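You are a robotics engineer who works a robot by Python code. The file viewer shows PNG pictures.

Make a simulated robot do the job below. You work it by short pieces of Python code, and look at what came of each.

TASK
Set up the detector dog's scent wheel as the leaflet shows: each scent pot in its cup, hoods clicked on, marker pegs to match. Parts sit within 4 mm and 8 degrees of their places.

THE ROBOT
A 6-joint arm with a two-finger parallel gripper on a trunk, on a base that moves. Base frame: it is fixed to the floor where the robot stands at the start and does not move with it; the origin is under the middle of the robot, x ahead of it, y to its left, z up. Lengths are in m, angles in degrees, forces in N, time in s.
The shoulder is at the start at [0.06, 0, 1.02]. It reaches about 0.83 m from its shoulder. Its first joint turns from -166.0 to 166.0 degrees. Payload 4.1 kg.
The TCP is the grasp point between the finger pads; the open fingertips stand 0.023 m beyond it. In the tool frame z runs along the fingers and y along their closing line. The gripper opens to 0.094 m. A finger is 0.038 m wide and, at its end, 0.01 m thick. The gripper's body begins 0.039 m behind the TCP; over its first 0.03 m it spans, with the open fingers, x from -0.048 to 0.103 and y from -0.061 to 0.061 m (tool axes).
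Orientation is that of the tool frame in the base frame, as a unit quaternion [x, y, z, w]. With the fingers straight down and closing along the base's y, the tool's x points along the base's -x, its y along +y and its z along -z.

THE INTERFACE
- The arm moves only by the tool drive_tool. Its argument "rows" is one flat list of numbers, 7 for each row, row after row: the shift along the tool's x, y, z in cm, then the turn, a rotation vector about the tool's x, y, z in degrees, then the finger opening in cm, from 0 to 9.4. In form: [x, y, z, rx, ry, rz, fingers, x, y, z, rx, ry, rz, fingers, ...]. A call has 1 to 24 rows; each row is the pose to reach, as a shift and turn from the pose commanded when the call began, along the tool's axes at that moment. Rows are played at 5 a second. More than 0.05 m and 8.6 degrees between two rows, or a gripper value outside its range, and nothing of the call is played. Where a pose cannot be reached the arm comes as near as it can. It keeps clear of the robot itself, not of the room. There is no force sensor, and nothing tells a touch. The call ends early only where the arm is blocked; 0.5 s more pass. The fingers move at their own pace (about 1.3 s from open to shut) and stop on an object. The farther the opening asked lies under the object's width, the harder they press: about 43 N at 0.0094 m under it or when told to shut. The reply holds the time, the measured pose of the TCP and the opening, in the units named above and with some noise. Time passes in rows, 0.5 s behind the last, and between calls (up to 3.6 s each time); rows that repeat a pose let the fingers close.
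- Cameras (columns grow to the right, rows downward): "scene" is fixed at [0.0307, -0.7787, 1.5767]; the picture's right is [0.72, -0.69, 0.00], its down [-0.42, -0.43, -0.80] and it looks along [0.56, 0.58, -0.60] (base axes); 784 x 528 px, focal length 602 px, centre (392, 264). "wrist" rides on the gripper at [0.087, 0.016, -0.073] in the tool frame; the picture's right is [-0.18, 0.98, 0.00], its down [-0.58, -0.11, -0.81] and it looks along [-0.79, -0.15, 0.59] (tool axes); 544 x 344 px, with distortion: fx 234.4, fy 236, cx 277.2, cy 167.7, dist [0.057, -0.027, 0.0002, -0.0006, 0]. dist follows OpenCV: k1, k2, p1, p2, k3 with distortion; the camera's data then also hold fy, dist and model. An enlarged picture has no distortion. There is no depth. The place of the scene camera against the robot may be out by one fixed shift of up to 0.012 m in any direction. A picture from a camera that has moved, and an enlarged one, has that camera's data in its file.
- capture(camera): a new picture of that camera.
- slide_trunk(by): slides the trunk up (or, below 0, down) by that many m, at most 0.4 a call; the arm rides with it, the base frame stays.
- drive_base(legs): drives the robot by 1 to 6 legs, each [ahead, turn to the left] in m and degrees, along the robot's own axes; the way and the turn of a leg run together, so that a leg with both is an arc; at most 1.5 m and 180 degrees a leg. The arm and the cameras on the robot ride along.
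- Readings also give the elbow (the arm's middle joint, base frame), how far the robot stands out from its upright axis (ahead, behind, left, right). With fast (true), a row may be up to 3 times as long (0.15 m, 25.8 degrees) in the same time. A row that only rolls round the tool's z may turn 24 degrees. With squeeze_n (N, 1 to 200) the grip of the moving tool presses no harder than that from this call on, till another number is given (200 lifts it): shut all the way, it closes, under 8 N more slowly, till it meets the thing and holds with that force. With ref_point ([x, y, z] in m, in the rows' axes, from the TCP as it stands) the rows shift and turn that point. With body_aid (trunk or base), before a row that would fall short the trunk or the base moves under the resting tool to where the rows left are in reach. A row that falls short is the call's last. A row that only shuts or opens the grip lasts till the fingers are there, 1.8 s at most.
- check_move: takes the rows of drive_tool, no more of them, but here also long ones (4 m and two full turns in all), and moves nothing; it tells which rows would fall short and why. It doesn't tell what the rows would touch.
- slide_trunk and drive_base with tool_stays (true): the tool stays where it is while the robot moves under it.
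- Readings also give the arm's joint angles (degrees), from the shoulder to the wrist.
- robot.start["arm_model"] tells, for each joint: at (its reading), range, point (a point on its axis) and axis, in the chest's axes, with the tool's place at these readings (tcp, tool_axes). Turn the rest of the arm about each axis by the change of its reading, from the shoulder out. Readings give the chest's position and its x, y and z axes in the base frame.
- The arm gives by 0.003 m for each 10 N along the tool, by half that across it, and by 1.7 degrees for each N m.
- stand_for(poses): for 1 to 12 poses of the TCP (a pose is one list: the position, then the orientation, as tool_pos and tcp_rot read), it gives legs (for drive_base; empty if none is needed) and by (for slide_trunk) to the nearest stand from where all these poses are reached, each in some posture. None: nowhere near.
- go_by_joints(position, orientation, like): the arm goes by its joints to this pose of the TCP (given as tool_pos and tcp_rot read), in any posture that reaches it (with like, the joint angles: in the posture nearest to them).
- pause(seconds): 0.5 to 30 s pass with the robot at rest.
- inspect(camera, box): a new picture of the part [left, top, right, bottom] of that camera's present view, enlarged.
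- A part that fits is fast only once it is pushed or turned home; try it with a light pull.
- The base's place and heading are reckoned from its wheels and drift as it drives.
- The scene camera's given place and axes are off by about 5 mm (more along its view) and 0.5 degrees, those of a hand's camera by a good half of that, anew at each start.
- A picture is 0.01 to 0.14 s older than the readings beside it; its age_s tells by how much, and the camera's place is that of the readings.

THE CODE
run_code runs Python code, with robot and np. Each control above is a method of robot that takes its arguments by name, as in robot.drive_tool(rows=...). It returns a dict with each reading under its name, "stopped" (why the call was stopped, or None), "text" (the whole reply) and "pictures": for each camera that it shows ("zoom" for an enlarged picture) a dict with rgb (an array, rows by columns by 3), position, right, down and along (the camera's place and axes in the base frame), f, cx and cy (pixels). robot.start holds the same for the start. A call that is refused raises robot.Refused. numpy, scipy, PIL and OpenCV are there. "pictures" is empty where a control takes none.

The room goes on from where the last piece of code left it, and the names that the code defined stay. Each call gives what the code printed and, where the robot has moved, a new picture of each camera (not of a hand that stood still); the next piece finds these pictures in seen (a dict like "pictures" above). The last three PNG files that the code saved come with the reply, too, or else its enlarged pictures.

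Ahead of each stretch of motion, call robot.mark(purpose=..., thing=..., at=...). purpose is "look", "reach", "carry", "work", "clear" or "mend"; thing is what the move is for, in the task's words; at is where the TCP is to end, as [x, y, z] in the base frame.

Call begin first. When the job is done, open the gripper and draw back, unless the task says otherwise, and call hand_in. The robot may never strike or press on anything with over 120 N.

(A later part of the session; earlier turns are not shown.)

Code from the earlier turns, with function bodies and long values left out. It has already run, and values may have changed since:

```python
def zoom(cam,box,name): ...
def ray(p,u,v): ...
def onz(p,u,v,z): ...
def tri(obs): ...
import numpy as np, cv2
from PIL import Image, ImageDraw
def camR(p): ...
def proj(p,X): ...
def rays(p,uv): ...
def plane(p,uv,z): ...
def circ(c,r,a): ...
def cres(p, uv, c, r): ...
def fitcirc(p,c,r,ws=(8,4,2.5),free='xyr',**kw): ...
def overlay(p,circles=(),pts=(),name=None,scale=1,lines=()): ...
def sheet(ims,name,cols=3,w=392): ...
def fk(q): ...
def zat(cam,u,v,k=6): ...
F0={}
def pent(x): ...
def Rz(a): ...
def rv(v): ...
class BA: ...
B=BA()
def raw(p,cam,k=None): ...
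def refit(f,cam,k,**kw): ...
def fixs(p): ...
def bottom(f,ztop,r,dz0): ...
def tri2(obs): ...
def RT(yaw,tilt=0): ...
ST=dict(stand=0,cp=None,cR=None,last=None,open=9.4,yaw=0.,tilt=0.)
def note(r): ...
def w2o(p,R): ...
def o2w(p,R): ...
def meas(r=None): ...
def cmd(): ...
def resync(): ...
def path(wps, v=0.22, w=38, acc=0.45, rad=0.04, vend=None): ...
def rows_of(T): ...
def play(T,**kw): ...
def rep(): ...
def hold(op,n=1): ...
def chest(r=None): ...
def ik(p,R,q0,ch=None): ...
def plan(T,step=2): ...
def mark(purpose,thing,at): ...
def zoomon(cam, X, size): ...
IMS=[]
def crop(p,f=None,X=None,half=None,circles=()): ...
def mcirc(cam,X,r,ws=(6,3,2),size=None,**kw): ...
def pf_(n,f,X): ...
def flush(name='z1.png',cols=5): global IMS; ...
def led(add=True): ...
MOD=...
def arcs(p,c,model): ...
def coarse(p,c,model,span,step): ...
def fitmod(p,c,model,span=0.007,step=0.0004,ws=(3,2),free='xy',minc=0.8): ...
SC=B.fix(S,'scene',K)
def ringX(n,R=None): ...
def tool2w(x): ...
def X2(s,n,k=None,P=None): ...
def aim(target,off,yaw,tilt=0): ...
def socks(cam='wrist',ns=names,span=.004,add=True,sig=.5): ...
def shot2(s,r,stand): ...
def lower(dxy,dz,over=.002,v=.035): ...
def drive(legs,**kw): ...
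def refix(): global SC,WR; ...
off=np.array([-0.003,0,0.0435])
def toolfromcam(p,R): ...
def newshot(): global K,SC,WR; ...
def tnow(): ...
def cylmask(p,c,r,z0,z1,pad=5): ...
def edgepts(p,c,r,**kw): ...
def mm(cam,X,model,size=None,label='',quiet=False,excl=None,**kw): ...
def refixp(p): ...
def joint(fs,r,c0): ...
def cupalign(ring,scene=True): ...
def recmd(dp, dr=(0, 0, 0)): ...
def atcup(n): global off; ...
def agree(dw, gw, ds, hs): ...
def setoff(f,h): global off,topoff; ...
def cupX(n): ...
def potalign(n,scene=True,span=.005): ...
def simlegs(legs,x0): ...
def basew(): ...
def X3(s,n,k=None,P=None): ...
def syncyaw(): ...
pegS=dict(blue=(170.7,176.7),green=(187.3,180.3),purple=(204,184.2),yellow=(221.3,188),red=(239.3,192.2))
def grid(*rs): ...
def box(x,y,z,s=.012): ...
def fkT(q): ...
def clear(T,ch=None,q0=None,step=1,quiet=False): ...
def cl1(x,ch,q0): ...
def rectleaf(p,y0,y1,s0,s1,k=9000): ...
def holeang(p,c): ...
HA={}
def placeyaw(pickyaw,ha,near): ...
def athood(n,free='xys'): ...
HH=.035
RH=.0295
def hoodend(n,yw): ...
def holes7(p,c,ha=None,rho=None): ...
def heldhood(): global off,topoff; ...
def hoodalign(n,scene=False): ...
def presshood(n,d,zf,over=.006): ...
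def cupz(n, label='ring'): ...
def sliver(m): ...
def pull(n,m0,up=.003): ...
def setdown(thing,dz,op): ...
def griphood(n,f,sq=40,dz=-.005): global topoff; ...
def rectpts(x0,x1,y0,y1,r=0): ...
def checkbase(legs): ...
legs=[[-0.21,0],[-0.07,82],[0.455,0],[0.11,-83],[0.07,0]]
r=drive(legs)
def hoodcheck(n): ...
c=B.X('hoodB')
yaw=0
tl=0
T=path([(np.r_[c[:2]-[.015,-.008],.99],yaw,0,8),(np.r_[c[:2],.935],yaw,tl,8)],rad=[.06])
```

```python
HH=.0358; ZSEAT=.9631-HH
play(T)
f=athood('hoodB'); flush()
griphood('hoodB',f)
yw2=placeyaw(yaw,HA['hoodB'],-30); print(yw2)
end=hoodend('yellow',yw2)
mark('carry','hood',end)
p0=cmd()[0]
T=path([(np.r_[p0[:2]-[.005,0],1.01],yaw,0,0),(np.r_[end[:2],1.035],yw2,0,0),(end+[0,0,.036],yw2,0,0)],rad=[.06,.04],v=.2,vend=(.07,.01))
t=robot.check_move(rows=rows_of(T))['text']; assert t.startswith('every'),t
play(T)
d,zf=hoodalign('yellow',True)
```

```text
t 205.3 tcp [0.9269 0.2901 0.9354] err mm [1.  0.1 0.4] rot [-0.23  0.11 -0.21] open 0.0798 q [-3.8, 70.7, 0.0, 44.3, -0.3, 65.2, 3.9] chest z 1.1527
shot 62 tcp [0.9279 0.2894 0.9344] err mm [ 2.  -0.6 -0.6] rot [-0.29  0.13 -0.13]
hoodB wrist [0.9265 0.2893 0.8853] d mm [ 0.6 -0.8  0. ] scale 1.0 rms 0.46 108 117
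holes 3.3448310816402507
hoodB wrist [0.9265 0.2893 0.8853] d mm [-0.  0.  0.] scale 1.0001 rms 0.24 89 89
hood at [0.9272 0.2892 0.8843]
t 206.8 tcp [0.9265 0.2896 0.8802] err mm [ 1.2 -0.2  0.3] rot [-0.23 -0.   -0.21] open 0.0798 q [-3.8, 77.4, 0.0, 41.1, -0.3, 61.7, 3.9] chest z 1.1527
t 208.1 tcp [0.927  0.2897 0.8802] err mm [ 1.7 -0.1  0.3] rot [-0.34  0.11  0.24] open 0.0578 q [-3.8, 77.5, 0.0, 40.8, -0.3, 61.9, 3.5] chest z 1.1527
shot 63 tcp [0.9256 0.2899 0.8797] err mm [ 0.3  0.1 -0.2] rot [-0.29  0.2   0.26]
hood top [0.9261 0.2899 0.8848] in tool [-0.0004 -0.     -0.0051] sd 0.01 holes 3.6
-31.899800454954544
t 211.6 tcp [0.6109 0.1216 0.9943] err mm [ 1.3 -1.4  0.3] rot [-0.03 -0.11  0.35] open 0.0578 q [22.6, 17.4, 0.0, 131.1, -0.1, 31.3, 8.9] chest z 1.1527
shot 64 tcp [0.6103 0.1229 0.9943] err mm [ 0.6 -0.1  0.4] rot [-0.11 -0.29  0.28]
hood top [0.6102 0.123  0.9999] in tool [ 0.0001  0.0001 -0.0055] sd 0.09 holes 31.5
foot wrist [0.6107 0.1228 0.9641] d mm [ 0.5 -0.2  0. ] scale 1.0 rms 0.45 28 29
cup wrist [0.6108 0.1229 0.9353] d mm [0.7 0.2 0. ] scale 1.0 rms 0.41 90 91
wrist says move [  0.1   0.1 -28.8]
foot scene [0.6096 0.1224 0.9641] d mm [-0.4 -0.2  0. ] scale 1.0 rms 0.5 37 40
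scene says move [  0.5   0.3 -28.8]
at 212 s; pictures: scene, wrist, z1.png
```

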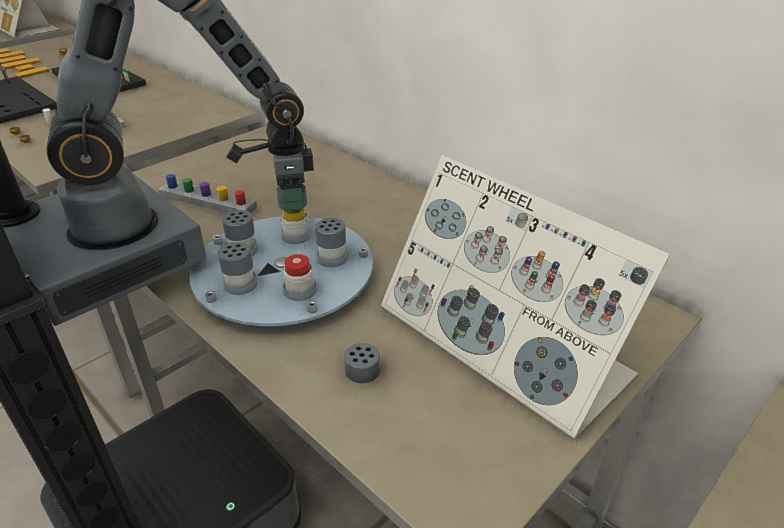

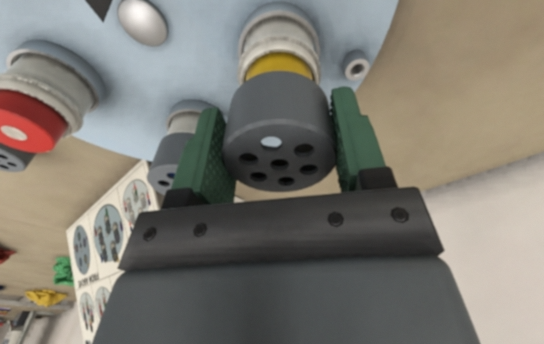

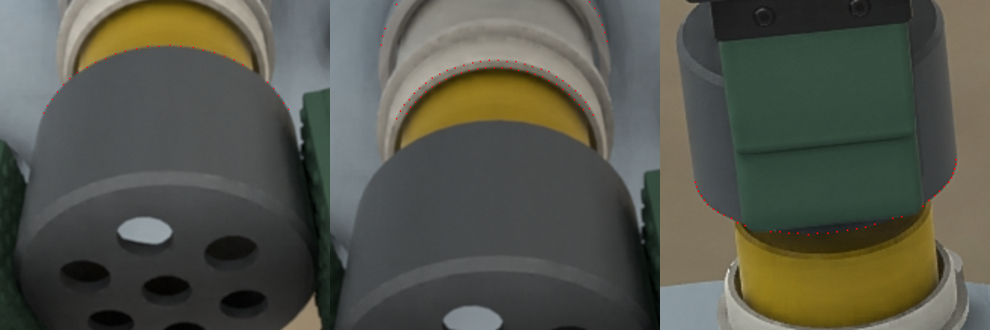

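```python
m=presshood('yellow',[.0003,.0002],zf,over=.0065)
assert m[2]<.965, m
pa=zoomon('scene',cupX('yellow')-[0,0,.02],.04)
m1=pull('yellow',m,up=.0045)
pb=zoomon('scene',cupX('yellow')-[0,0,.02],.04)
sheet([overlay(x).crop((242,114,542,414)) for x in (pa,pb)],'z3.png',cols=2,w=600)
```

```text
t 213.5 tcp [0.6113 0.1222 0.9582] err mm [ 1.4 -1.   7.5] rot [-0.22  0.06  0.21] open 0.0578 q [22.3, 24.0, 0.0, 130.8, -0.5, 25.2, 9.6] chest z 1.1526
shot 65 tcp [0.6117 0.1229 0.9574] err mm [ 1.7 -0.3  6.7] rot [-0.19  0.04  0.19]
hood top [0.6119 0.1228 0.9627] in tool [-0.0002 -0.     -0.0053] sd 0.03 holes 31.6
t 214.6 tcp [0.612  0.1222 0.9633] err mm [ 2.1 -1.   1.4] rot [-0.19  0.17  0.21] open 0.0578 q [22.3, 23.0, 0.0, 130.9, -0.7, 26.2, 9.8] chest z 1.1525
shot 66 tcp [0.6122 0.1229 0.9624] err mm [ 2.2 -0.3  0.4] rot [-0.24  0.17  0.24]
hood top [0.6124 0.1228 0.9676] in tool [-0.0003 -0.     -0.0053] sd 0.02 holes 31.7
rose mm 4.9
at 215 s; pictures: scene, wrist, z2.png, z3.png
```

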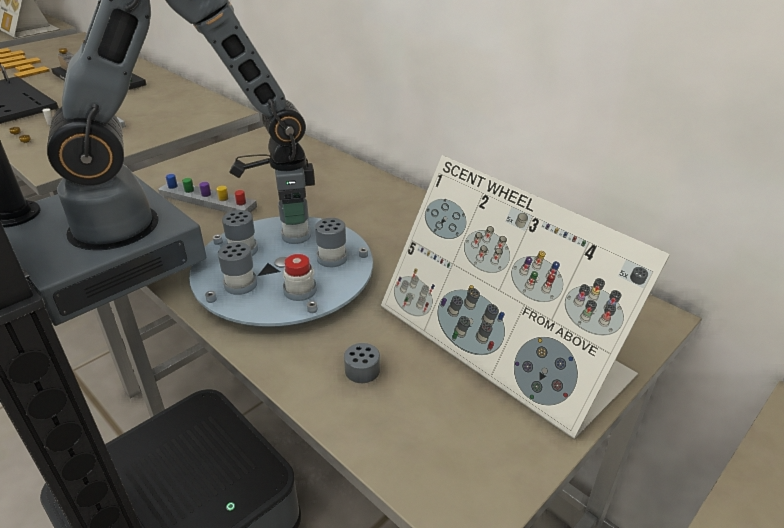

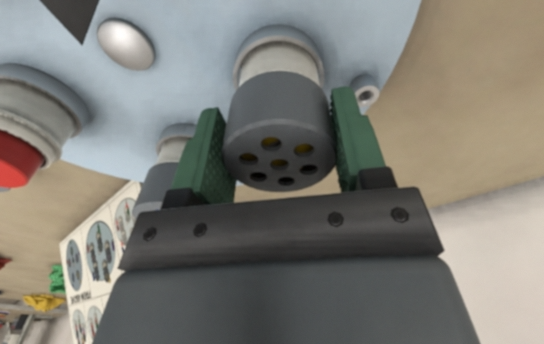

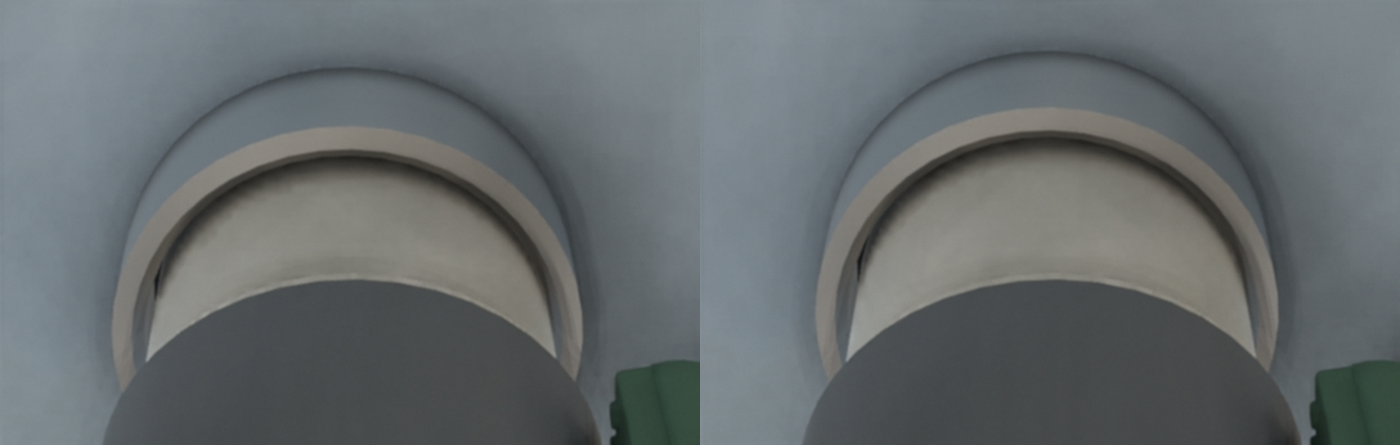

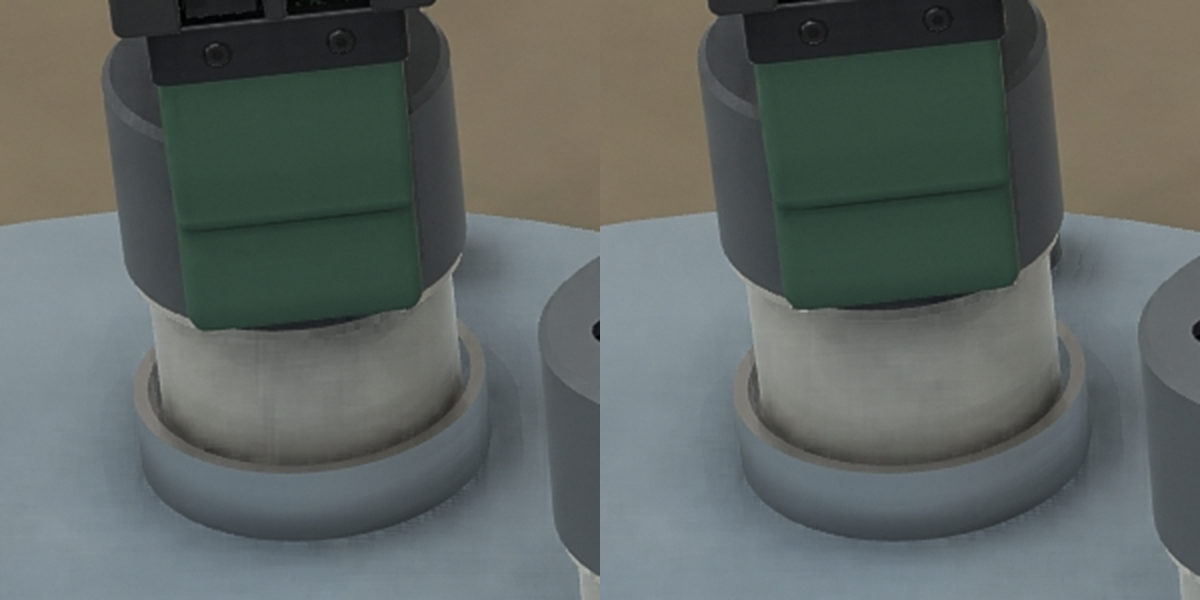

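```python
setdown('hood',.0055,8.0)
p0=cmd()[0]
c=B.X('hoodC'); yaw=-60; tl=0
mark('reach','hood',c-[0,0,.005])
T=path([(np.r_[p0[:2],1.03],ST['yaw'],0,8),(np.r_[c[:2],1.02],yaw,0,8),(np.r_[c[:2],.935],yaw,tl,8)],rad=[.04,.06])
clear(T,quiet=True); t=robot.check_move(rows=rows_of(T))['text']; assert t.startswith('every'),t
play(T)
f=athood('hoodC'); flush()
griphood('hoodC',f)
yw2=placeyaw(yaw,HA['hoodC'],-40); print(yw2)
end=hoodend('red',yw2)
mark('carry','hood',end)
p0=cmd()[0]
T=path([(np.r_[p0[:2],1.02],yaw,0,0),(np.r_[end[:2],1.03],yw2,0,0),(end+[0,0,.036],yw2,0,0)],rad=[.06,.04],v=.2,vend=(.07,.01))
t=robot.check_move(rows=rows_of(T))['text']; assert t.startswith('every'),t
play(T)
d,zf=hoodalign('red',True)
```

```text
t 215.4 tcp [0.6127 0.1243 0.9577] err mm [2.8 1.1 1.3] rot [-0.3   0.2   0.21] open 0.0796 q [22.1, 23.9, 0.0, 130.8, -0.8, 25.4, 10.0] chest z 1.1526
least clearance [0.178 0.095]
t 218.7 tcp [ 0.4782 -0.2379  0.937 ] err mm [ 2.8 -1.7  2. ] rot [-0.26  0.01 -0.05] open 0.0796 q [69.9, 48.9, 0.0, 87.1, -0.3, 43.8, -10.0] chest z 1.1526
shot 67 tcp [ 0.4784 -0.2377  0.9363] err mm [ 3.  -1.6  1.3] rot [-0.26  0.14  0.01]
hoodC wrist [ 0.4773 -0.2369  0.8853] d mm [ 1.9 -0.8  0. ] scale 1.0 rms 0.4 97 125
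holes 7.632104381730933
hoodC wrist [ 0.4772 -0.2369  0.8853] d mm [-0.  0.  0.] scale 1.0014 rms 0.28 88 89
hood at [ 0.4775 -0.2375  0.8844]
t 220.2 tcp [ 0.4775 -0.2372  0.881 ] err mm [ 3.  -1.2  2.9] rot [-0.41 -0.03 -0.05] open 0.0796 q [70.0, 56.1, 0.0, 85.0, -0.3, 38.6, -10.1] chest z 1.1526
t 221.6 tcp [ 0.4779 -0.2373  0.8808] err mm [ 3.4 -1.3  2.7] rot [-0.41 -0.03 -0.05] open 0.0573 q [70.0, 56.1, 0.0, 84.9, -0.2, 38.6, -10.1] chest z 1.1526
shot 68 tcp [ 0.4784 -0.2373  0.8807] err mm [ 3.8 -1.4  2.6] rot [-0.37 -0.11  0.06]
hood top [ 0.4782 -0.237   0.8857] in tool [ 0.0003  0.     -0.005 ] sd 0.04 holes 7.6
-36.187073755045226
t 224.5 tcp [ 0.5064 -0.0325  0.9959] err mm [ 1.6 -1.2  1.8] rot [-0.4  -0.11  0.08] open 0.0573 q [53.9, 19.1, 0.0, 128.2, -0.3, 32.4, -17.8] chest z 1.1526
shot 69 tcp [ 0.507  -0.0321  0.9949] err mm [ 2.2 -0.8  0.8] rot [-0.41 -0.29  0.14]
hood top [ 0.5066 -0.0318  1.    ] in tool [ 0.0005  0.     -0.0051] sd 0.04 holes 31.5
foot wrist [ 0.5068 -0.032   0.9642] d mm [ 0.1 -0.2  0. ] scale 1.0 rms 0.51 28 29
cup wrist [ 0.5066 -0.0316  0.9353] d mm [ 2.2 -0.7  0. ] scale 1.0 rms 0.47 77 92
wrist says move [ -0.2   0.3 -28.9]
foot scene [ 0.5056 -0.0304  0.9642] d mm [1.1 0.9 0. ] scale 1.0 rms 0.45 32 35
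scene says move [ -1.3  -0.6 -28.9]
at 224 s; pictures: scene, wrist, z1.png
```

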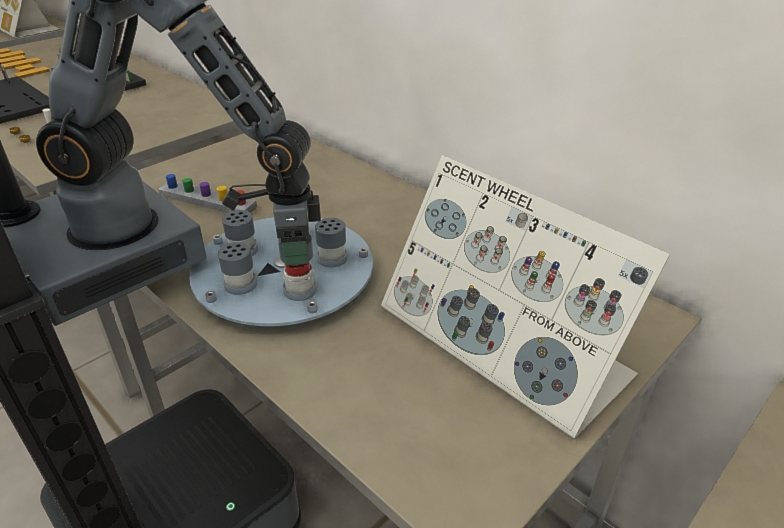

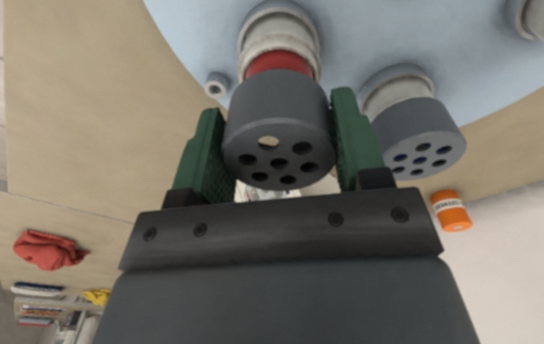

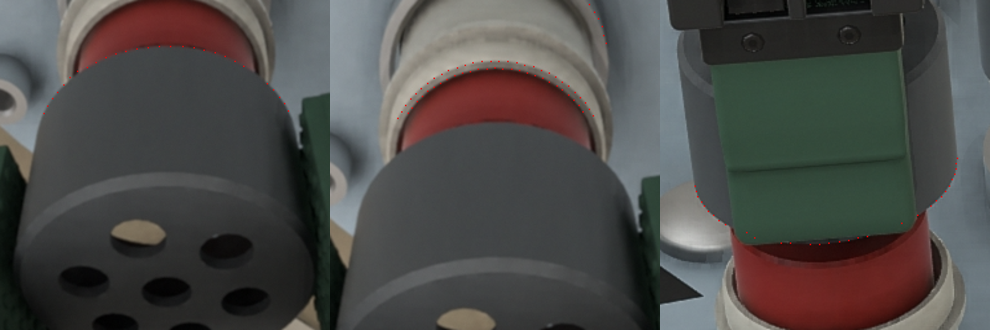

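```python
m=presshood('red',[-.0003,.0002],zf,over=.0065)
assert m[2]<.965, m
pa=zoomon('scene',cupX('red')-[0,0,.02],.04)
m1=pull('red',m,up=.0035)
pb=zoomon('scene',cupX('red')-[0,0,.02],.04)
sheet([overlay(x).crop((242,114,542,414)) for x in (pa,pb)],'z3.png',cols=2,w=600)
```

```text
t 226.6 tcp [ 0.5068 -0.0327  0.9583] err mm [ 2.3 -1.6  7.6] rot [-0.43 -0.22  0.18] open 0.0573 q [53.9, 25.4, 0.0, 128.0, -0.3, 26.2, -17.8] chest z 1.1528
shot 70 tcp [ 0.5074 -0.0328  0.9584] err mm [ 2.9 -1.7  7.7] rot [-0.37 -0.14  0.  ]
hood top [ 0.5072 -0.0327  0.9633] in tool [ 0.0002 -0.     -0.005 ] sd 0.01 holes 31.4
t 227.5 tcp [ 0.5065 -0.0325  0.9635] err mm [ 2.  -1.4  1.6] rot [-0.4  -0.11  0.08] open 0.0573 q [53.9, 24.2, 0.0, 128.2, -0.4, 27.2, -17.7] chest z 1.1536
shot 71 tcp [ 0.506  -0.0322  0.9636] err mm [ 1.5 -1.1  1.8] rot [-0.41 -0.05  0.11]
hood top [ 0.5058 -0.032   0.9686] in tool [ 0.0002 -0.     -0.0049] sd 0.01 holes 31.6
rose mm 5.2
at 228 s; pictures: scene, wrist, z2.png, z3.png
```

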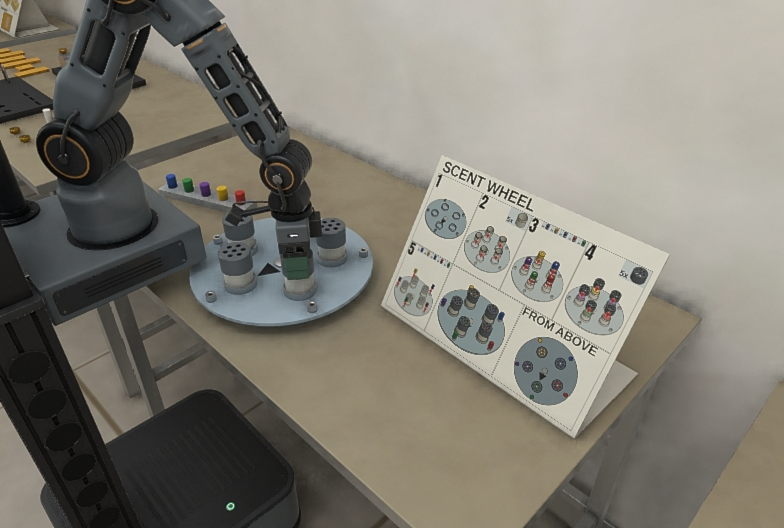

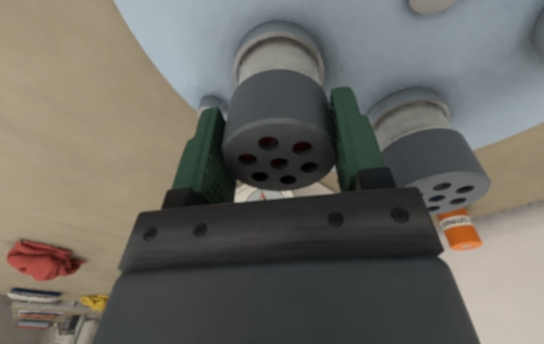

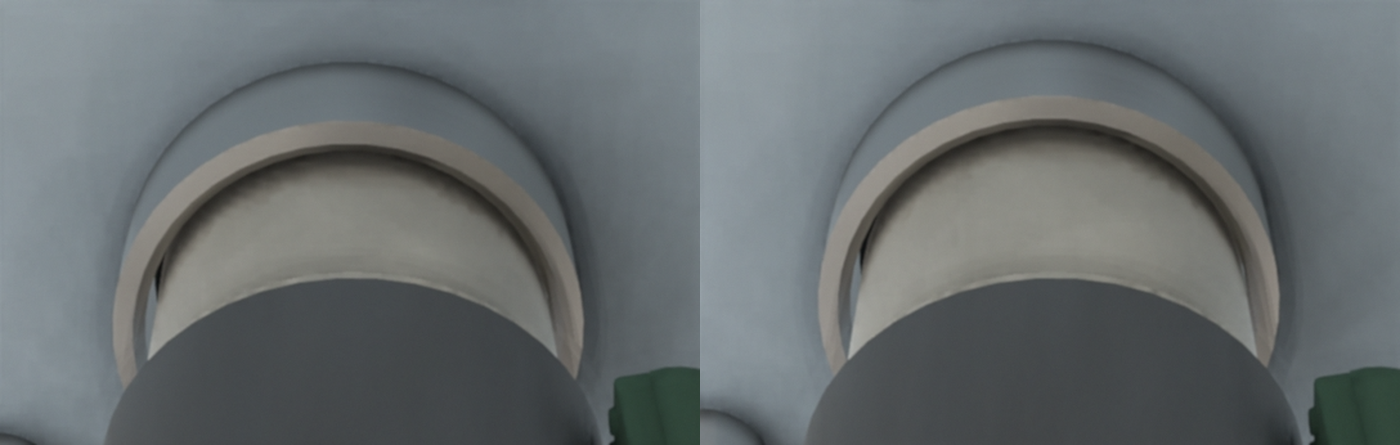

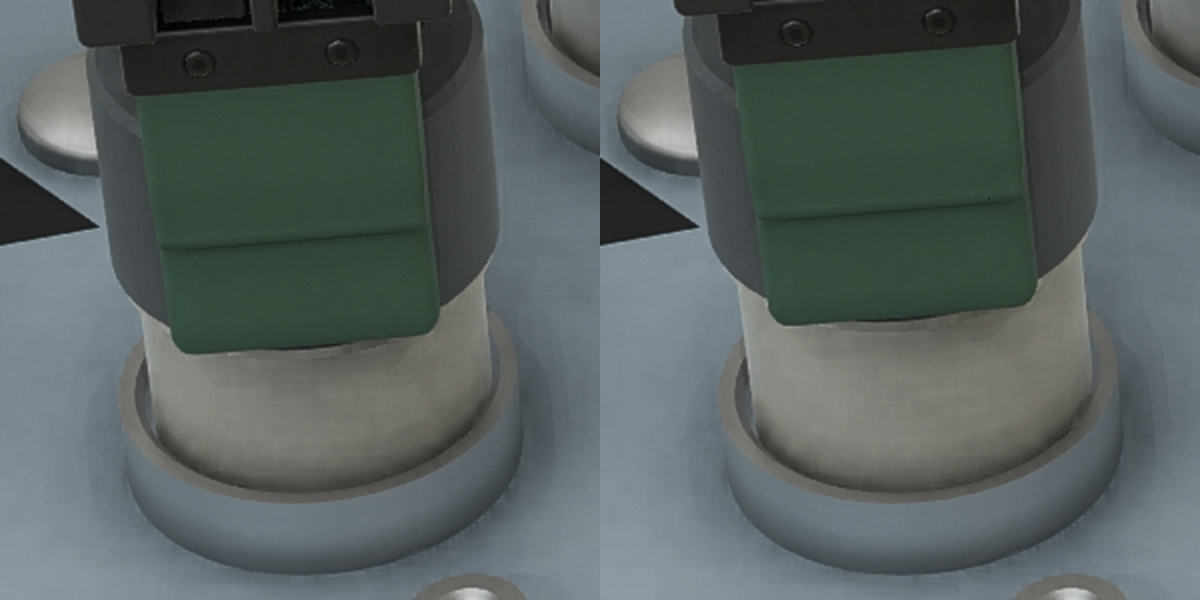

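```python
setdown('hood',.006,8.0)
recmd([1.5,-1,1.2],[-.3,0,0])
def setopen(T,op0,op1,when):
    T=T.copy(); T[:,5]=op0; i=int(np.argmax(when(T))); T[i:,5]=op1; return T
p0=cmd()[0]; c=B.X('peg_red'); YP=-67.3
mark('reach','red marker peg',c+[0,0,.005])
T=path([(np.r_[p0[:2],1.03],ST['yaw'],0,8),([c[0]+.17,c[1],1.0],YP,0,8)],rad=.04)
T=setopen(T,8,4.2,lambda T:T[:,2]>1.01)
play(T)
r=drive([[-0.17,0]])
if r['stopped']: resync()
syncyaw(); newshot(); led(); B.solve(); refix()
f=mm('wrist',B.X('peg_red'),'peg',label='red',span=.008,free='xys',size=.035,minc=.5)
socks(ns=['yellow'],span=.008)
for n in ['yellow','red']: hoodcheck(n)
flush()
```

```text
t 228.6 tcp [ 0.5069 -0.0322  0.9575] err mm [ 2.4 -1.1  1.6] rot [-0.4  -0.11  0.08] open 0.0803 q [53.9, 25.3, 0.0, 128.2, -0.4, 26.2, -17.7] chest z 1.1537
t 232.0 tcp [0.7865 0.3488 1.0007] err mm [0.9 1.3 0.7] rot [-0.19  0.13  0.25] open 0.0424 q [-11.6, 37.7, 0.0, 94.7, -0.2, 47.7, 78.7] chest z 1.1537
{'t': 233.7, 'stopped': None, 'robot x, y, heading': [0.059, 0.2587, -0.5], 'tool_pos': [0.6035, 0.3508, 1.0004], 'chest position': [0.0606, 0.2579, 1.1534]}
t 233.7 tcp [0.6118 0.3489 1.0004] err mm [ 2.  -3.1  0.4] rot [-0.16 -0.03  0.25] open 0.0424 q [-11.5, 37.7, 0.0, 94.8, -0.2, 47.6, 78.6] chest z 1.1534
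shot 72 tcp [0.6107 0.3491 1.0001] err mm [ 0.9 -2.9  0.1] rot [-0.17 -0.19  0.2 ]
led off px [ 2.3 -4.3] area 23
rms 0.23 bad []
red wrist [0.6175 0.3493 0.8978] d mm [1.8 1.8 0. ] scale 1.0264 rms 0.55 126 142
yellow wrist [0.6615 0.1625 0.8993] d mm [1.5 1.6 0. ] scale 0.9953 rms 0.23 87 89
yellow top off mm (at z .9628) [ 0.8  1.  -0. ] holes 31.5 foot z 0.9269
red top off mm (at z .9628) [ 1.2  0.7 -0. ] holes 31.3 foot z 0.9269
at 234 s; pictures: scene, wrist, z1.png
```

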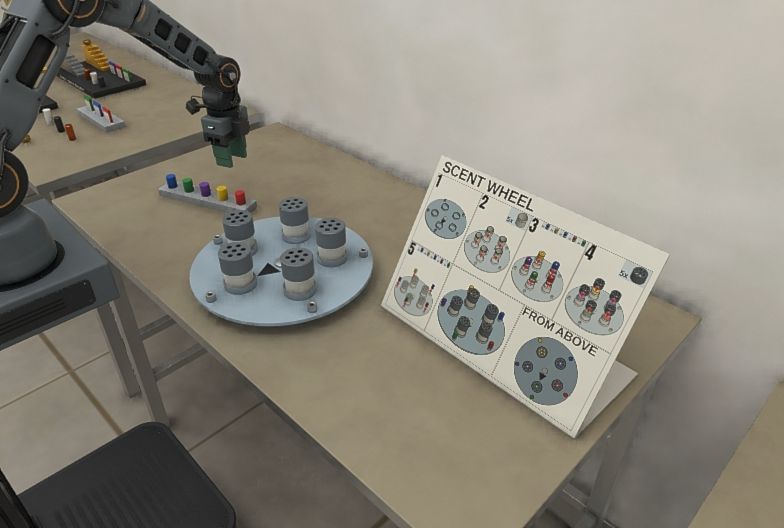

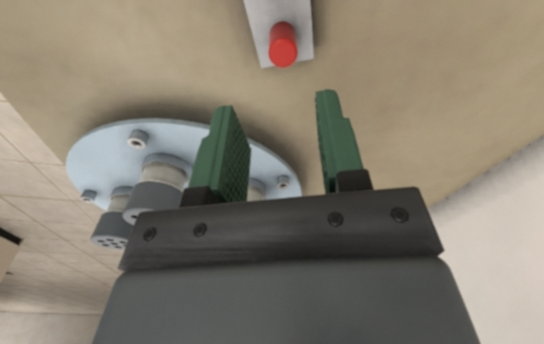

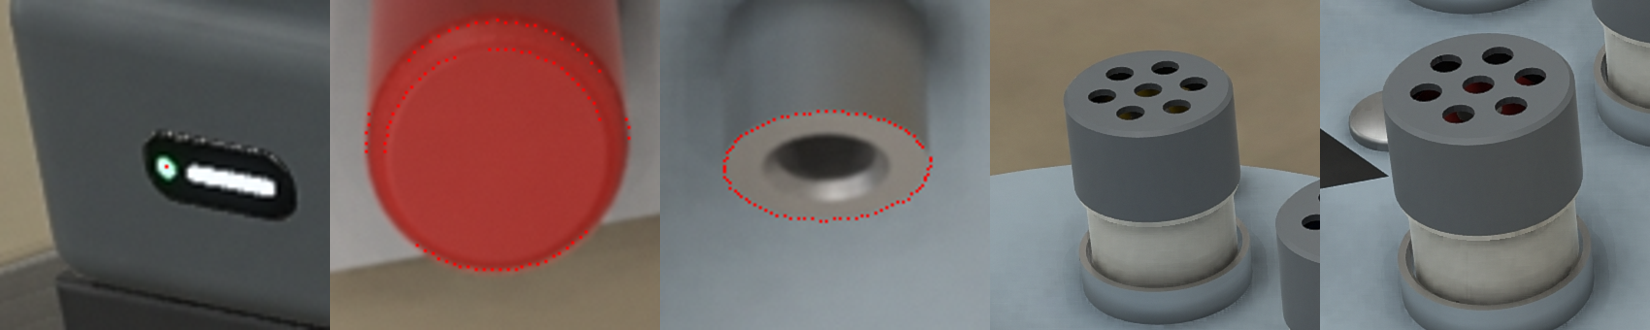

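```python
B.seef(f,'peg_red',2)
socks(ns=['purple','green'],span=.006); B.solve(); refix(); B.show('stand5','shot%d'%K,'peg_red'); flush()
recmd([1.3,-3,.2])
c=B.X('peg_red'); 
T=path([(np.r_[c[:2],.95],YP,0,4.2),(np.r_[c[:2],c[2]+.005],YP,0,4.2)],v=.15,vend=(.07,.03))
play(T)
def pegfit(X,free='xy',span=.004,label='peg'):
    return mm('wrist',X,'peg',label=label,span=span,free=free,size=.03,minc=.5)
newshot(); f=pegfit(c,'xys',.006); tp,tR=tnow(); print('in tool',tR.T@(f['c']-tp)); flush('z2.png')
```

```text
purple wrist [0.4808 0.217  0.8993] d mm [2.1 2.2 0. ] scale 0.9928 rms 0.19 89 89
green wrist [0.3745 0.0628 0.8993] d mm [3.1 3.8 0. ] scale 0.9875 rms 0.34 86 87
rms 0.24 bad []
stand5 [ 0.0107 -0.0009  0.0044] +- [0.0013 0.0013 0.0025]
shot72 [ 0.      0.      0.0004 -0.0001  0.0025 -0.    ] +- [0.0009 0.0009 0.0004 0.0013 0.001  0.002 ]
peg_red [0.6158 0.3476] +- [0.001  0.0009]
t 235.2 tcp [0.6161 0.3466 0.9021] err mm [ 0.3 -1.  -0.6] rot [-0.19  0.13  0.14] open 0.0424 q [-11.1, 50.1, 0.0, 92.7, -0.2, 37.3, 78.2] chest z 1.1526
shot 73 tcp [0.616  0.3475 0.9024] err mm [ 0.2 -0.1 -0.3] rot [-0.12  0.02  0.11]
peg wrist [0.6158 0.3486 0.8977] d mm [0.1 1.  0. ] scale 1.0129 rms 0.55 67 97
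in tool [0.0011 0.0003 0.0047]
at 235 s; pictures: scene, wrist, z1.png, z2.png
```

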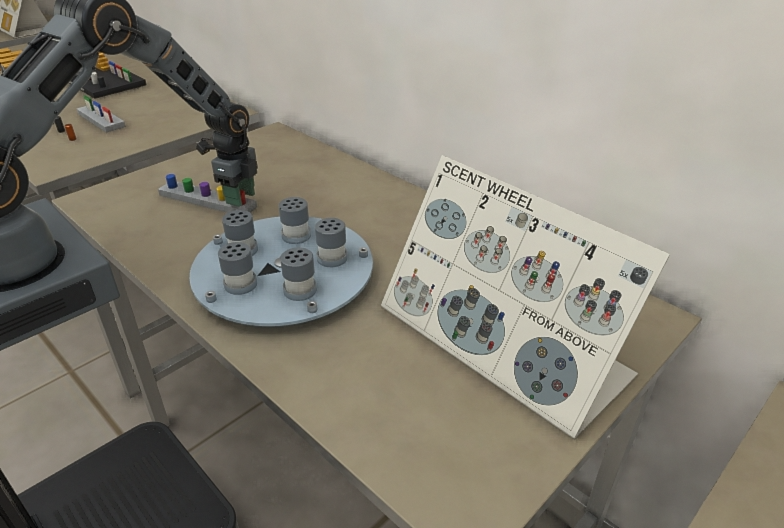

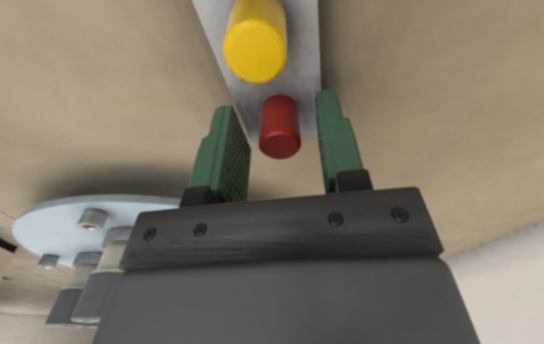

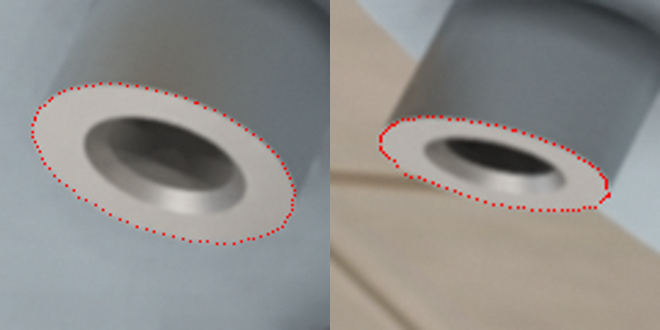

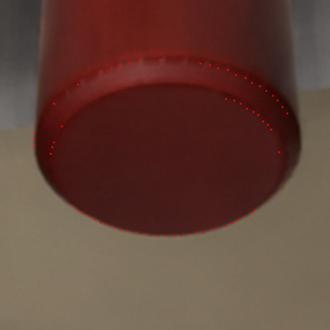

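```python
def grippeg(n,f,yw2,zt=1.035):
    global topoff,off
    play(hold(0),squeeze_n=20)
    tp,tR=tnow(); topoff=tR.T@(f['c']-tp); topoff[1]=0; off=topoff+[0,0,.030]
    end=aim(B.X('sock_'+n),off,yw2,0); mark('carry',n+' marker peg',end); p0=cmd()[0]; y=ST['yaw']
    T=path([(p0+[0,0,.03],y,0,0),(np.r_[p0[:2],zt],y,0,0),(np.r_[end[:2],zt+.01],yw2,0,0),(end+[0,0,.025],yw2,0,0)],rad=[.01,.06,.035],v=.21,vend=(.07,.04))
    clear(T,quiet=True); t=robot.check_move(rows=rows_of(T))['text']; assert t.startswith('every'),t
    play(T)
grippeg('red',f,-132)
newshot()
Xh=tool2w(off)[0]
p=zoomon('wrist',Xh-[0,0,.008],.03); overlay(p,name='z2.png',scale=2,circles=[(Xh,.011),(Xh+[0,0,.03],.0096),(B.X('sock_red'),.009)])
p=zoomon('scene',Xh-[0,0,.008],.03); overlay(p,circles=[(Xh,.011),(B.X('sock_red'),.009)]).crop((262,164,522,364)).resize((1040,800),Image.BICUBIC).save('z3.png')
```

```text
t 236.9 tcp [0.6164 0.3469 0.9036] err mm [ 0.6 -0.7  0.9] rot [-0.16 -0.03  0.14] open 0.0219 q [-11.1, 49.9, 0.0, 92.8, -0.2, 37.3, 78.2] chest z 1.1526
least clearance [0.189 0.103]
t 241.3 tcp [ 0.4891 -0.0918  0.9607] err mm [3.4 0.2 1.7] rot [-0.16 -0.2   0.41] open 0.0219 q [43.9, 43.1, 0.0, 93.3, 0.0, 43.4, 87.5] chest z 1.1526
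shot 74 tcp [ 0.4881 -0.0929  0.959 ] err mm [ 2.4 -0.9  0. ] rot [-0.04 -0.19  0.33]
at 241 s; pictures: scene, wrist, z2.png, z3.png
```

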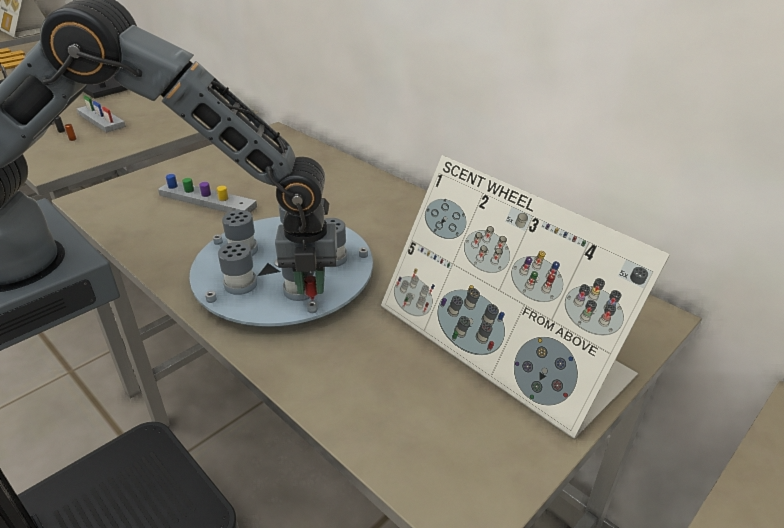

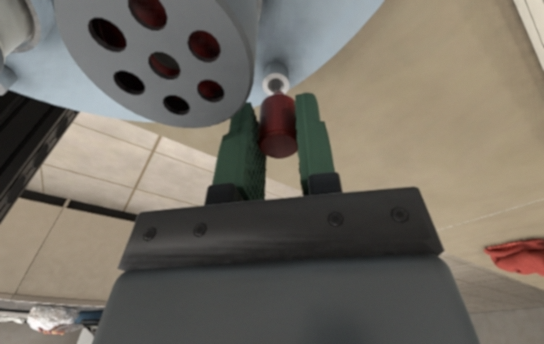

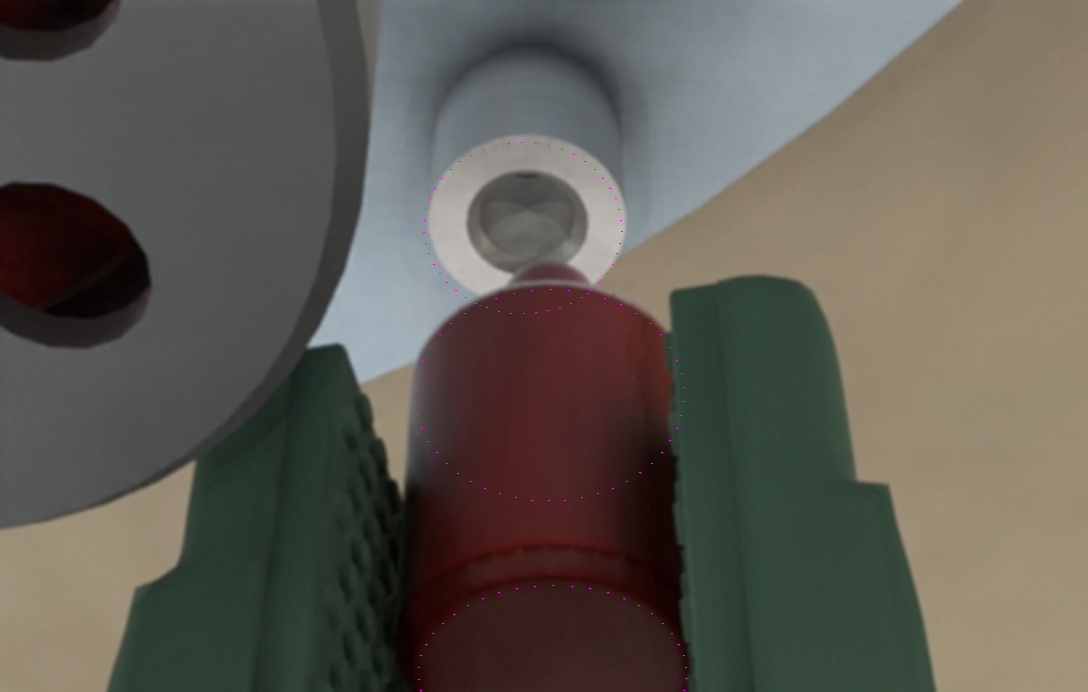

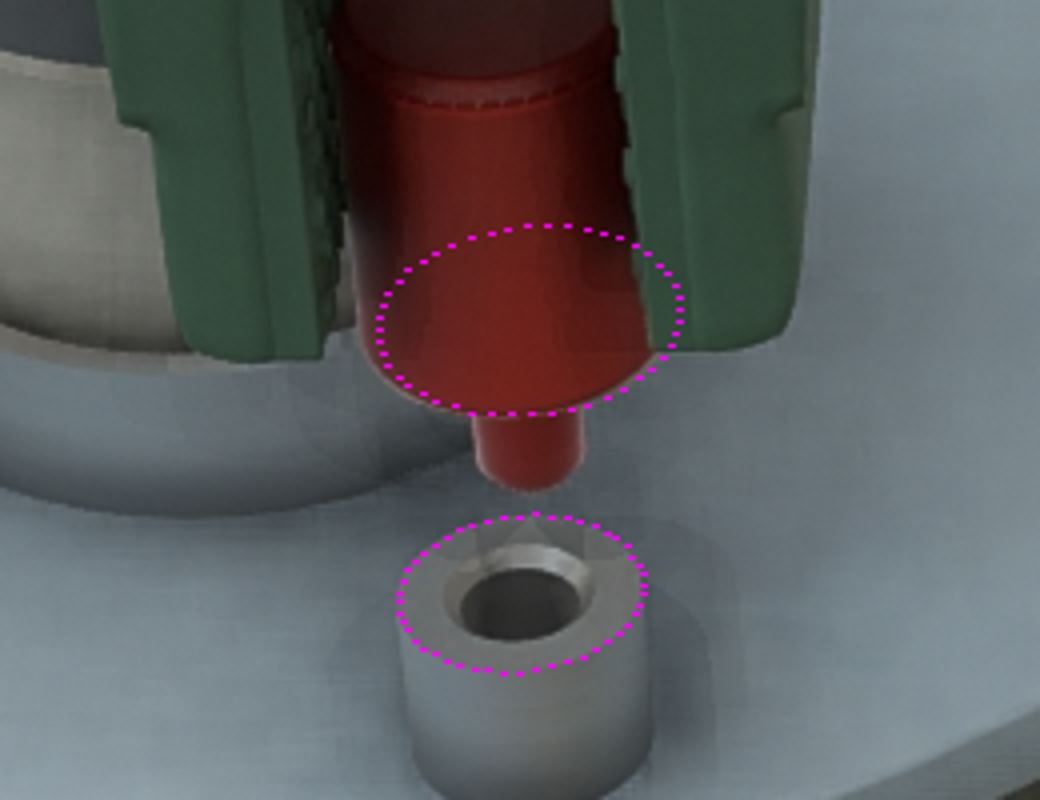

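```python
def pegalign(n,scene=True):
    Xh=tool2w(off)[0]
    g=mm('wrist',Xh,[(0,.011,-65,65)],free='xy',label='head',span=.002,step=.0002,size=.02,minc=.5)
    t_=mm('wrist',Xh+[0,0,.03],[(0,.0096,120,240),(-.0015,.011,-70,70)],free='xy',label='top',span=.002,step=.0002,size=.02,minc=.4)
    fr=mm('wrist',B.X('sock_'+n),[(0,.009,-120,120),(0,.0055,-120,120)],label='socket',span=.005,step=.0003,size=.02,free='xy')
    d=fr['c']-g['c']; print('wrist says move',(d*1000).round(1)); d2=d
    if scene:
        h=mm('scene',g['c']+np.r_[(B.X('sock_'+n)-fr['c'])[:2],0],[(0,.011,-75,75)],free='xy',label='head',span=.003,step=.0003,minc=.5)
        if h: ds=B.X('sock_'+n)-h['c']; print('scene says move',(ds*1000).round(1)); d2=agree(d,g,ds,h)
    flush(); return d2,d
d,dw=pegalign('red')
```

```text
head wrist [ 0.4893 -0.0918  0.9243] d mm [0.4 0.4 0. ] scale 1.0 rms 0.59 27 32
top wrist [ 0.4894 -0.0918  0.9543] d mm [0.5 0.3 0. ] scale 1.0 rms 0.46 47 56
socket wrist [ 0.4873 -0.0911  0.8993] d mm [0.9 0.1 0. ] scale 1.0 rms 0.44 120 120
wrist says move [ -2.    0.7 -25. ]
head scene [ 0.4885 -0.0916  0.9243] d mm [0.1 0.3 0. ] scale 1.0 rms 0.31 31 34
scene says move [ -2.1   0.4 -25. ]
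e mm 0.1 wrist [ -2.1   0.6 -25.1] scene [ -2.    0.5 -25.1]
at 241 s; pictures: z1.png
```

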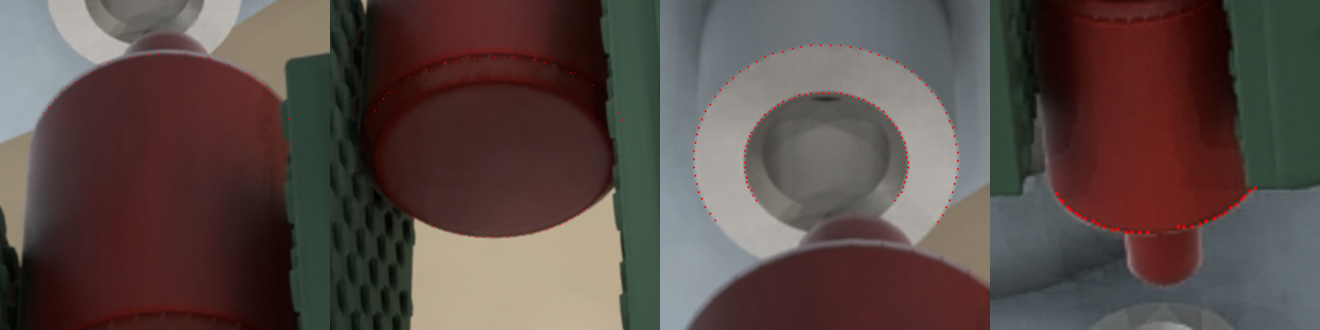

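```python
def seatpeg(n,d,over=.004):
    p0=cmd()[0]; dd=np.r_[d[:2],0]; y=ST['yaw']
    play(path([(p0+dd-[0,0,.004],y,0,0),(p0+dd+[0,0,d[2]-over],y,0,0)],v=.028,rad=.002))
    newshot(); Xh=tool2w(off)[0]; print('head foot by the hand',Xh,'socket',B.X('sock_'+n))
    a=zoomon('wrist',Xh-[0,0,.004],.025); b=zoomon('scene',Xh,.03)
    sheet([overlay(a),overlay(b).crop((262,181,522,347)).resize((544,346),Image.BICUBIC)],'z2.png',cols=2,w=700)
seatpeg('red',d)
```

```text
t 242.7 tcp [ 0.4863 -0.0924  0.9355] err mm [ 2.6 -1.   5.6] rot [-0.16 -0.2   0.41] open 0.0219 q [44.0, 46.1, 0.0, 93.3, 0.0, 40.5, 87.3] chest z 1.1529
shot 75 tcp [ 0.4846 -0.0913  0.9354] err mm [0.9 0.2 5.5] rot [-0.14 -0.2   0.36]
head foot by the hand [ 0.4854 -0.0906  0.9007] socket [ 0.4864 -0.0912  0.8993]
at 243 s; pictures: scene, wrist, z2.png
```

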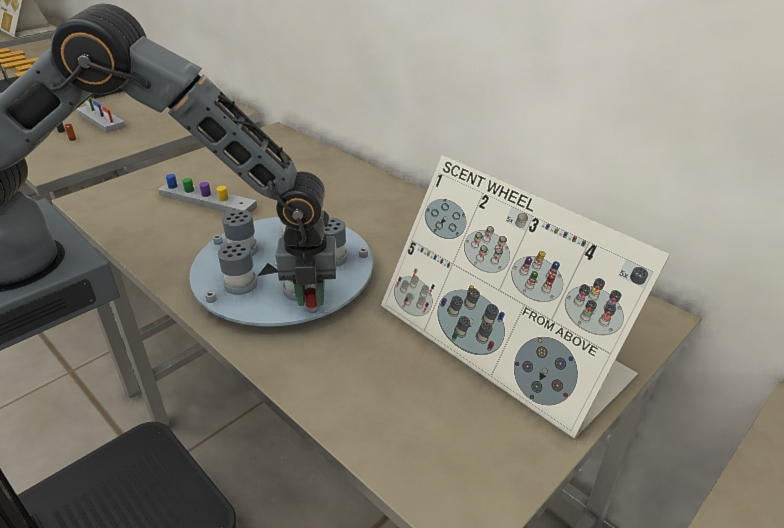

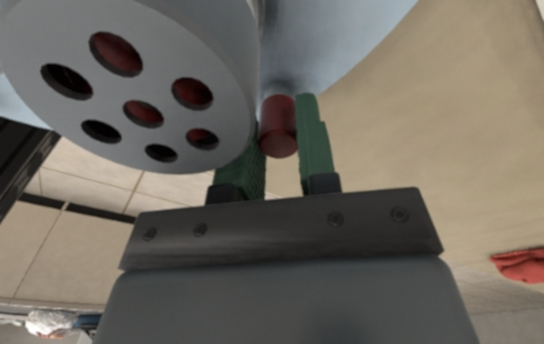

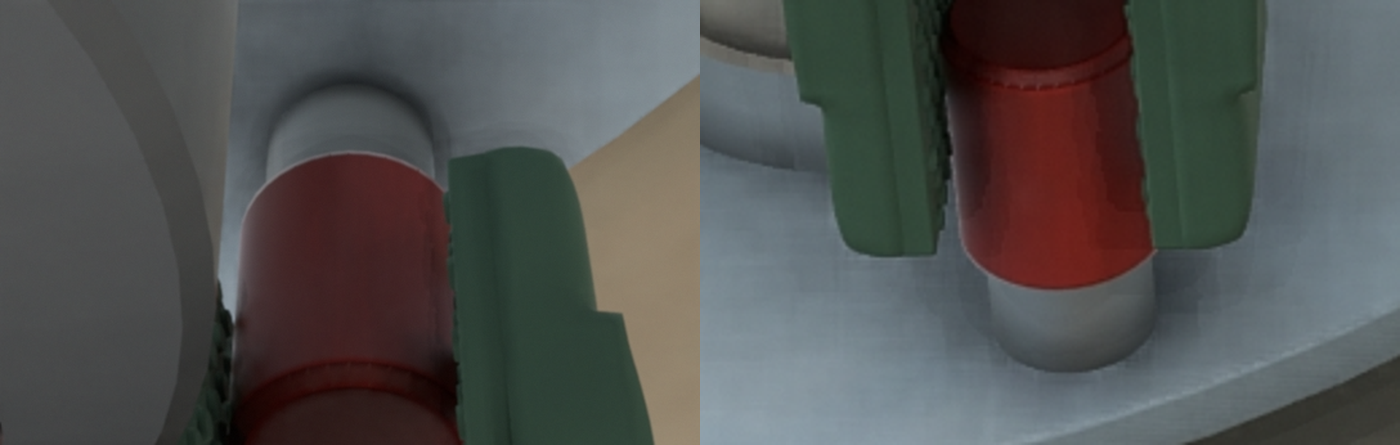

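```python
def pegz(n,cam='scene'):
    X=B.X('sock_'+n)
    if cam=='scene':
        h=mm('scene',X,[(0,.011,-70,70)],free='z',label=n+' head foot',span=0,ws=(5,3,2),minc=.5)
    else:
        s_=mm('wrist',X-[0,0,.014],[(0,.009,-70,70)],free='xy',label='socket foot',span=.003,step=.0003,size=.02,minc=.5)
        h=mm('wrist',s_['c']+[0,0,.014],[(0,.011,-60,60)],free='z',label=n+' head foot',span=0,ws=(6,3,2),size=.02,minc=.5)
    return h
pegz('red'); pegz('red','wrist'); flush()
```

```text
red head foot scene [ 0.4864 -0.0912  0.8992] d mm [ 0.   0.  -0.2] scale 1.0 rms 0.24 32 32
socket foot wrist [ 0.4846 -0.0912  0.8853] d mm [-1.9  0.1  0. ] scale 1.0 rms 0.66 24 28
red head foot wrist [ 0.4846 -0.0912  0.8987] d mm [ 0.   0.  -0.7] scale 1.0 rms 0.43 26 30
at 243 s; pictures: z1.png
```

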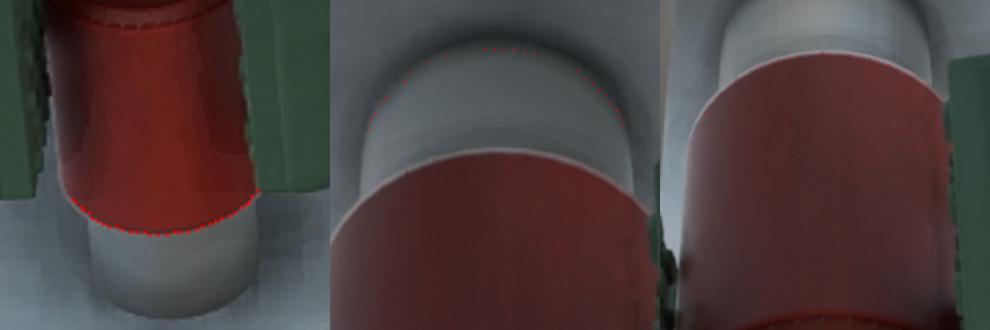

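```python
def nextpeg(prev,n,yw2,relief=.004):
    setdown(prev+' marker peg',-relief,4.2)
    p0=cmd()[0]; c=B.X('peg_'+n); y=ST['yaw']
    mark('reach',n+' marker peg',c+[0,0,.005])
    T=path([(np.r_[p0[:2],1.025],y,0,4.2),(np.r_[c[:2],1.015],YP,0,4.2),(np.r_[c[:2],c[2]+.005],YP,0,4.2)],rad=[.03,.05],vend=(.07,.03))
    t=robot.check_move(rows=rows_of(T))['text']; assert t.startswith('every'),t
    play(T)
    newshot(); f=mm('wrist',c,[(0,.0096,120,240),(-.0015,.011,-70,70),(-.030,.011,-65,65)],label=n,span=.005,step=.0003,size=.03,minc=.4)
    tp,tR=tnow(); v=tR.T@(f['c']-tp); print('in tool',v); flush('z3.png'); assert abs(v[1])<.0035 and abs(v[0])<.006
    grippeg(n,f,yw2)
    newshot()
nextpeg('red','yellow',12)
d,dw=pegalign('yellow',scene=False)
```

```text
t 243.6 tcp [ 0.4863 -0.0925  0.9353] err mm [ 2.6 -1.1  1.4] rot [-0.16 -0.2   0.41] open 0.0418 q [44.0, 45.9, 0.0, 93.5, 0.1, 40.4, 87.3] chest z 1.1526
t 247.9 tcp [0.596  0.3934 0.9034] err mm [-0.1 -0.3  0.7] rot [-0.13 -0.19  0.3 ] open 0.0418 q [-16.9, 48.8, 0.0, 95.1, -0.4, 36.1, 83.9] chest z 1.1527
shot 76 tcp [0.5966 0.3935 0.9041] err mm [ 0.5 -0.3  1.4] rot [-0.12 -0.16  0.26]
yellow wrist [0.597  0.3941 0.8977] d mm [0.8 0.4 0. ] scale 1.0 rms 0.67 52 60
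in tool [0.0004 0.0005 0.0064]
t 249.6 tcp [0.5976 0.3946 0.9032] err mm [1.5 0.8 0.5] rot [-0.19 -0.29  0.3 ] open 0.0217 q [-16.9, 48.9, 0.0, 95.0, -0.4, 36.0, 84.1] chest z 1.1527
least clearance [0.247 0.236]
t 253.8 tcp [0.6626 0.1622 0.9612] err mm [2.2 1.3 0.4] rot [0.   0.   0.07] open 0.0217 q [9.6, 49.3, 0.0, 81.0, 0.0, 49.6, -21.9] chest z 1.1526
shot 77 tcp [0.6619 0.1621 0.9599] err mm [ 1.5  1.2 -0.9] rot [ 0.05  0.06 -0.13]
head wrist [0.6617 0.162  0.9235] d mm [ 0.3 -0.1  0. ] scale 1.0 rms 0.46 28 31
top wrist [0.6625 0.1619 0.9535] d mm [ 1.  -0.1  0. ] scale 1.0 rms 0.58 40 50
socket wrist [0.6591 0.1609 0.8993] d mm [-0.8  0.1  0. ] scale 1.0 rms 0.49 117 117
wrist says move [ -2.6  -1.1 -24.1]
at 254 s; pictures: scene, wrist, z3.png, z1.png
```

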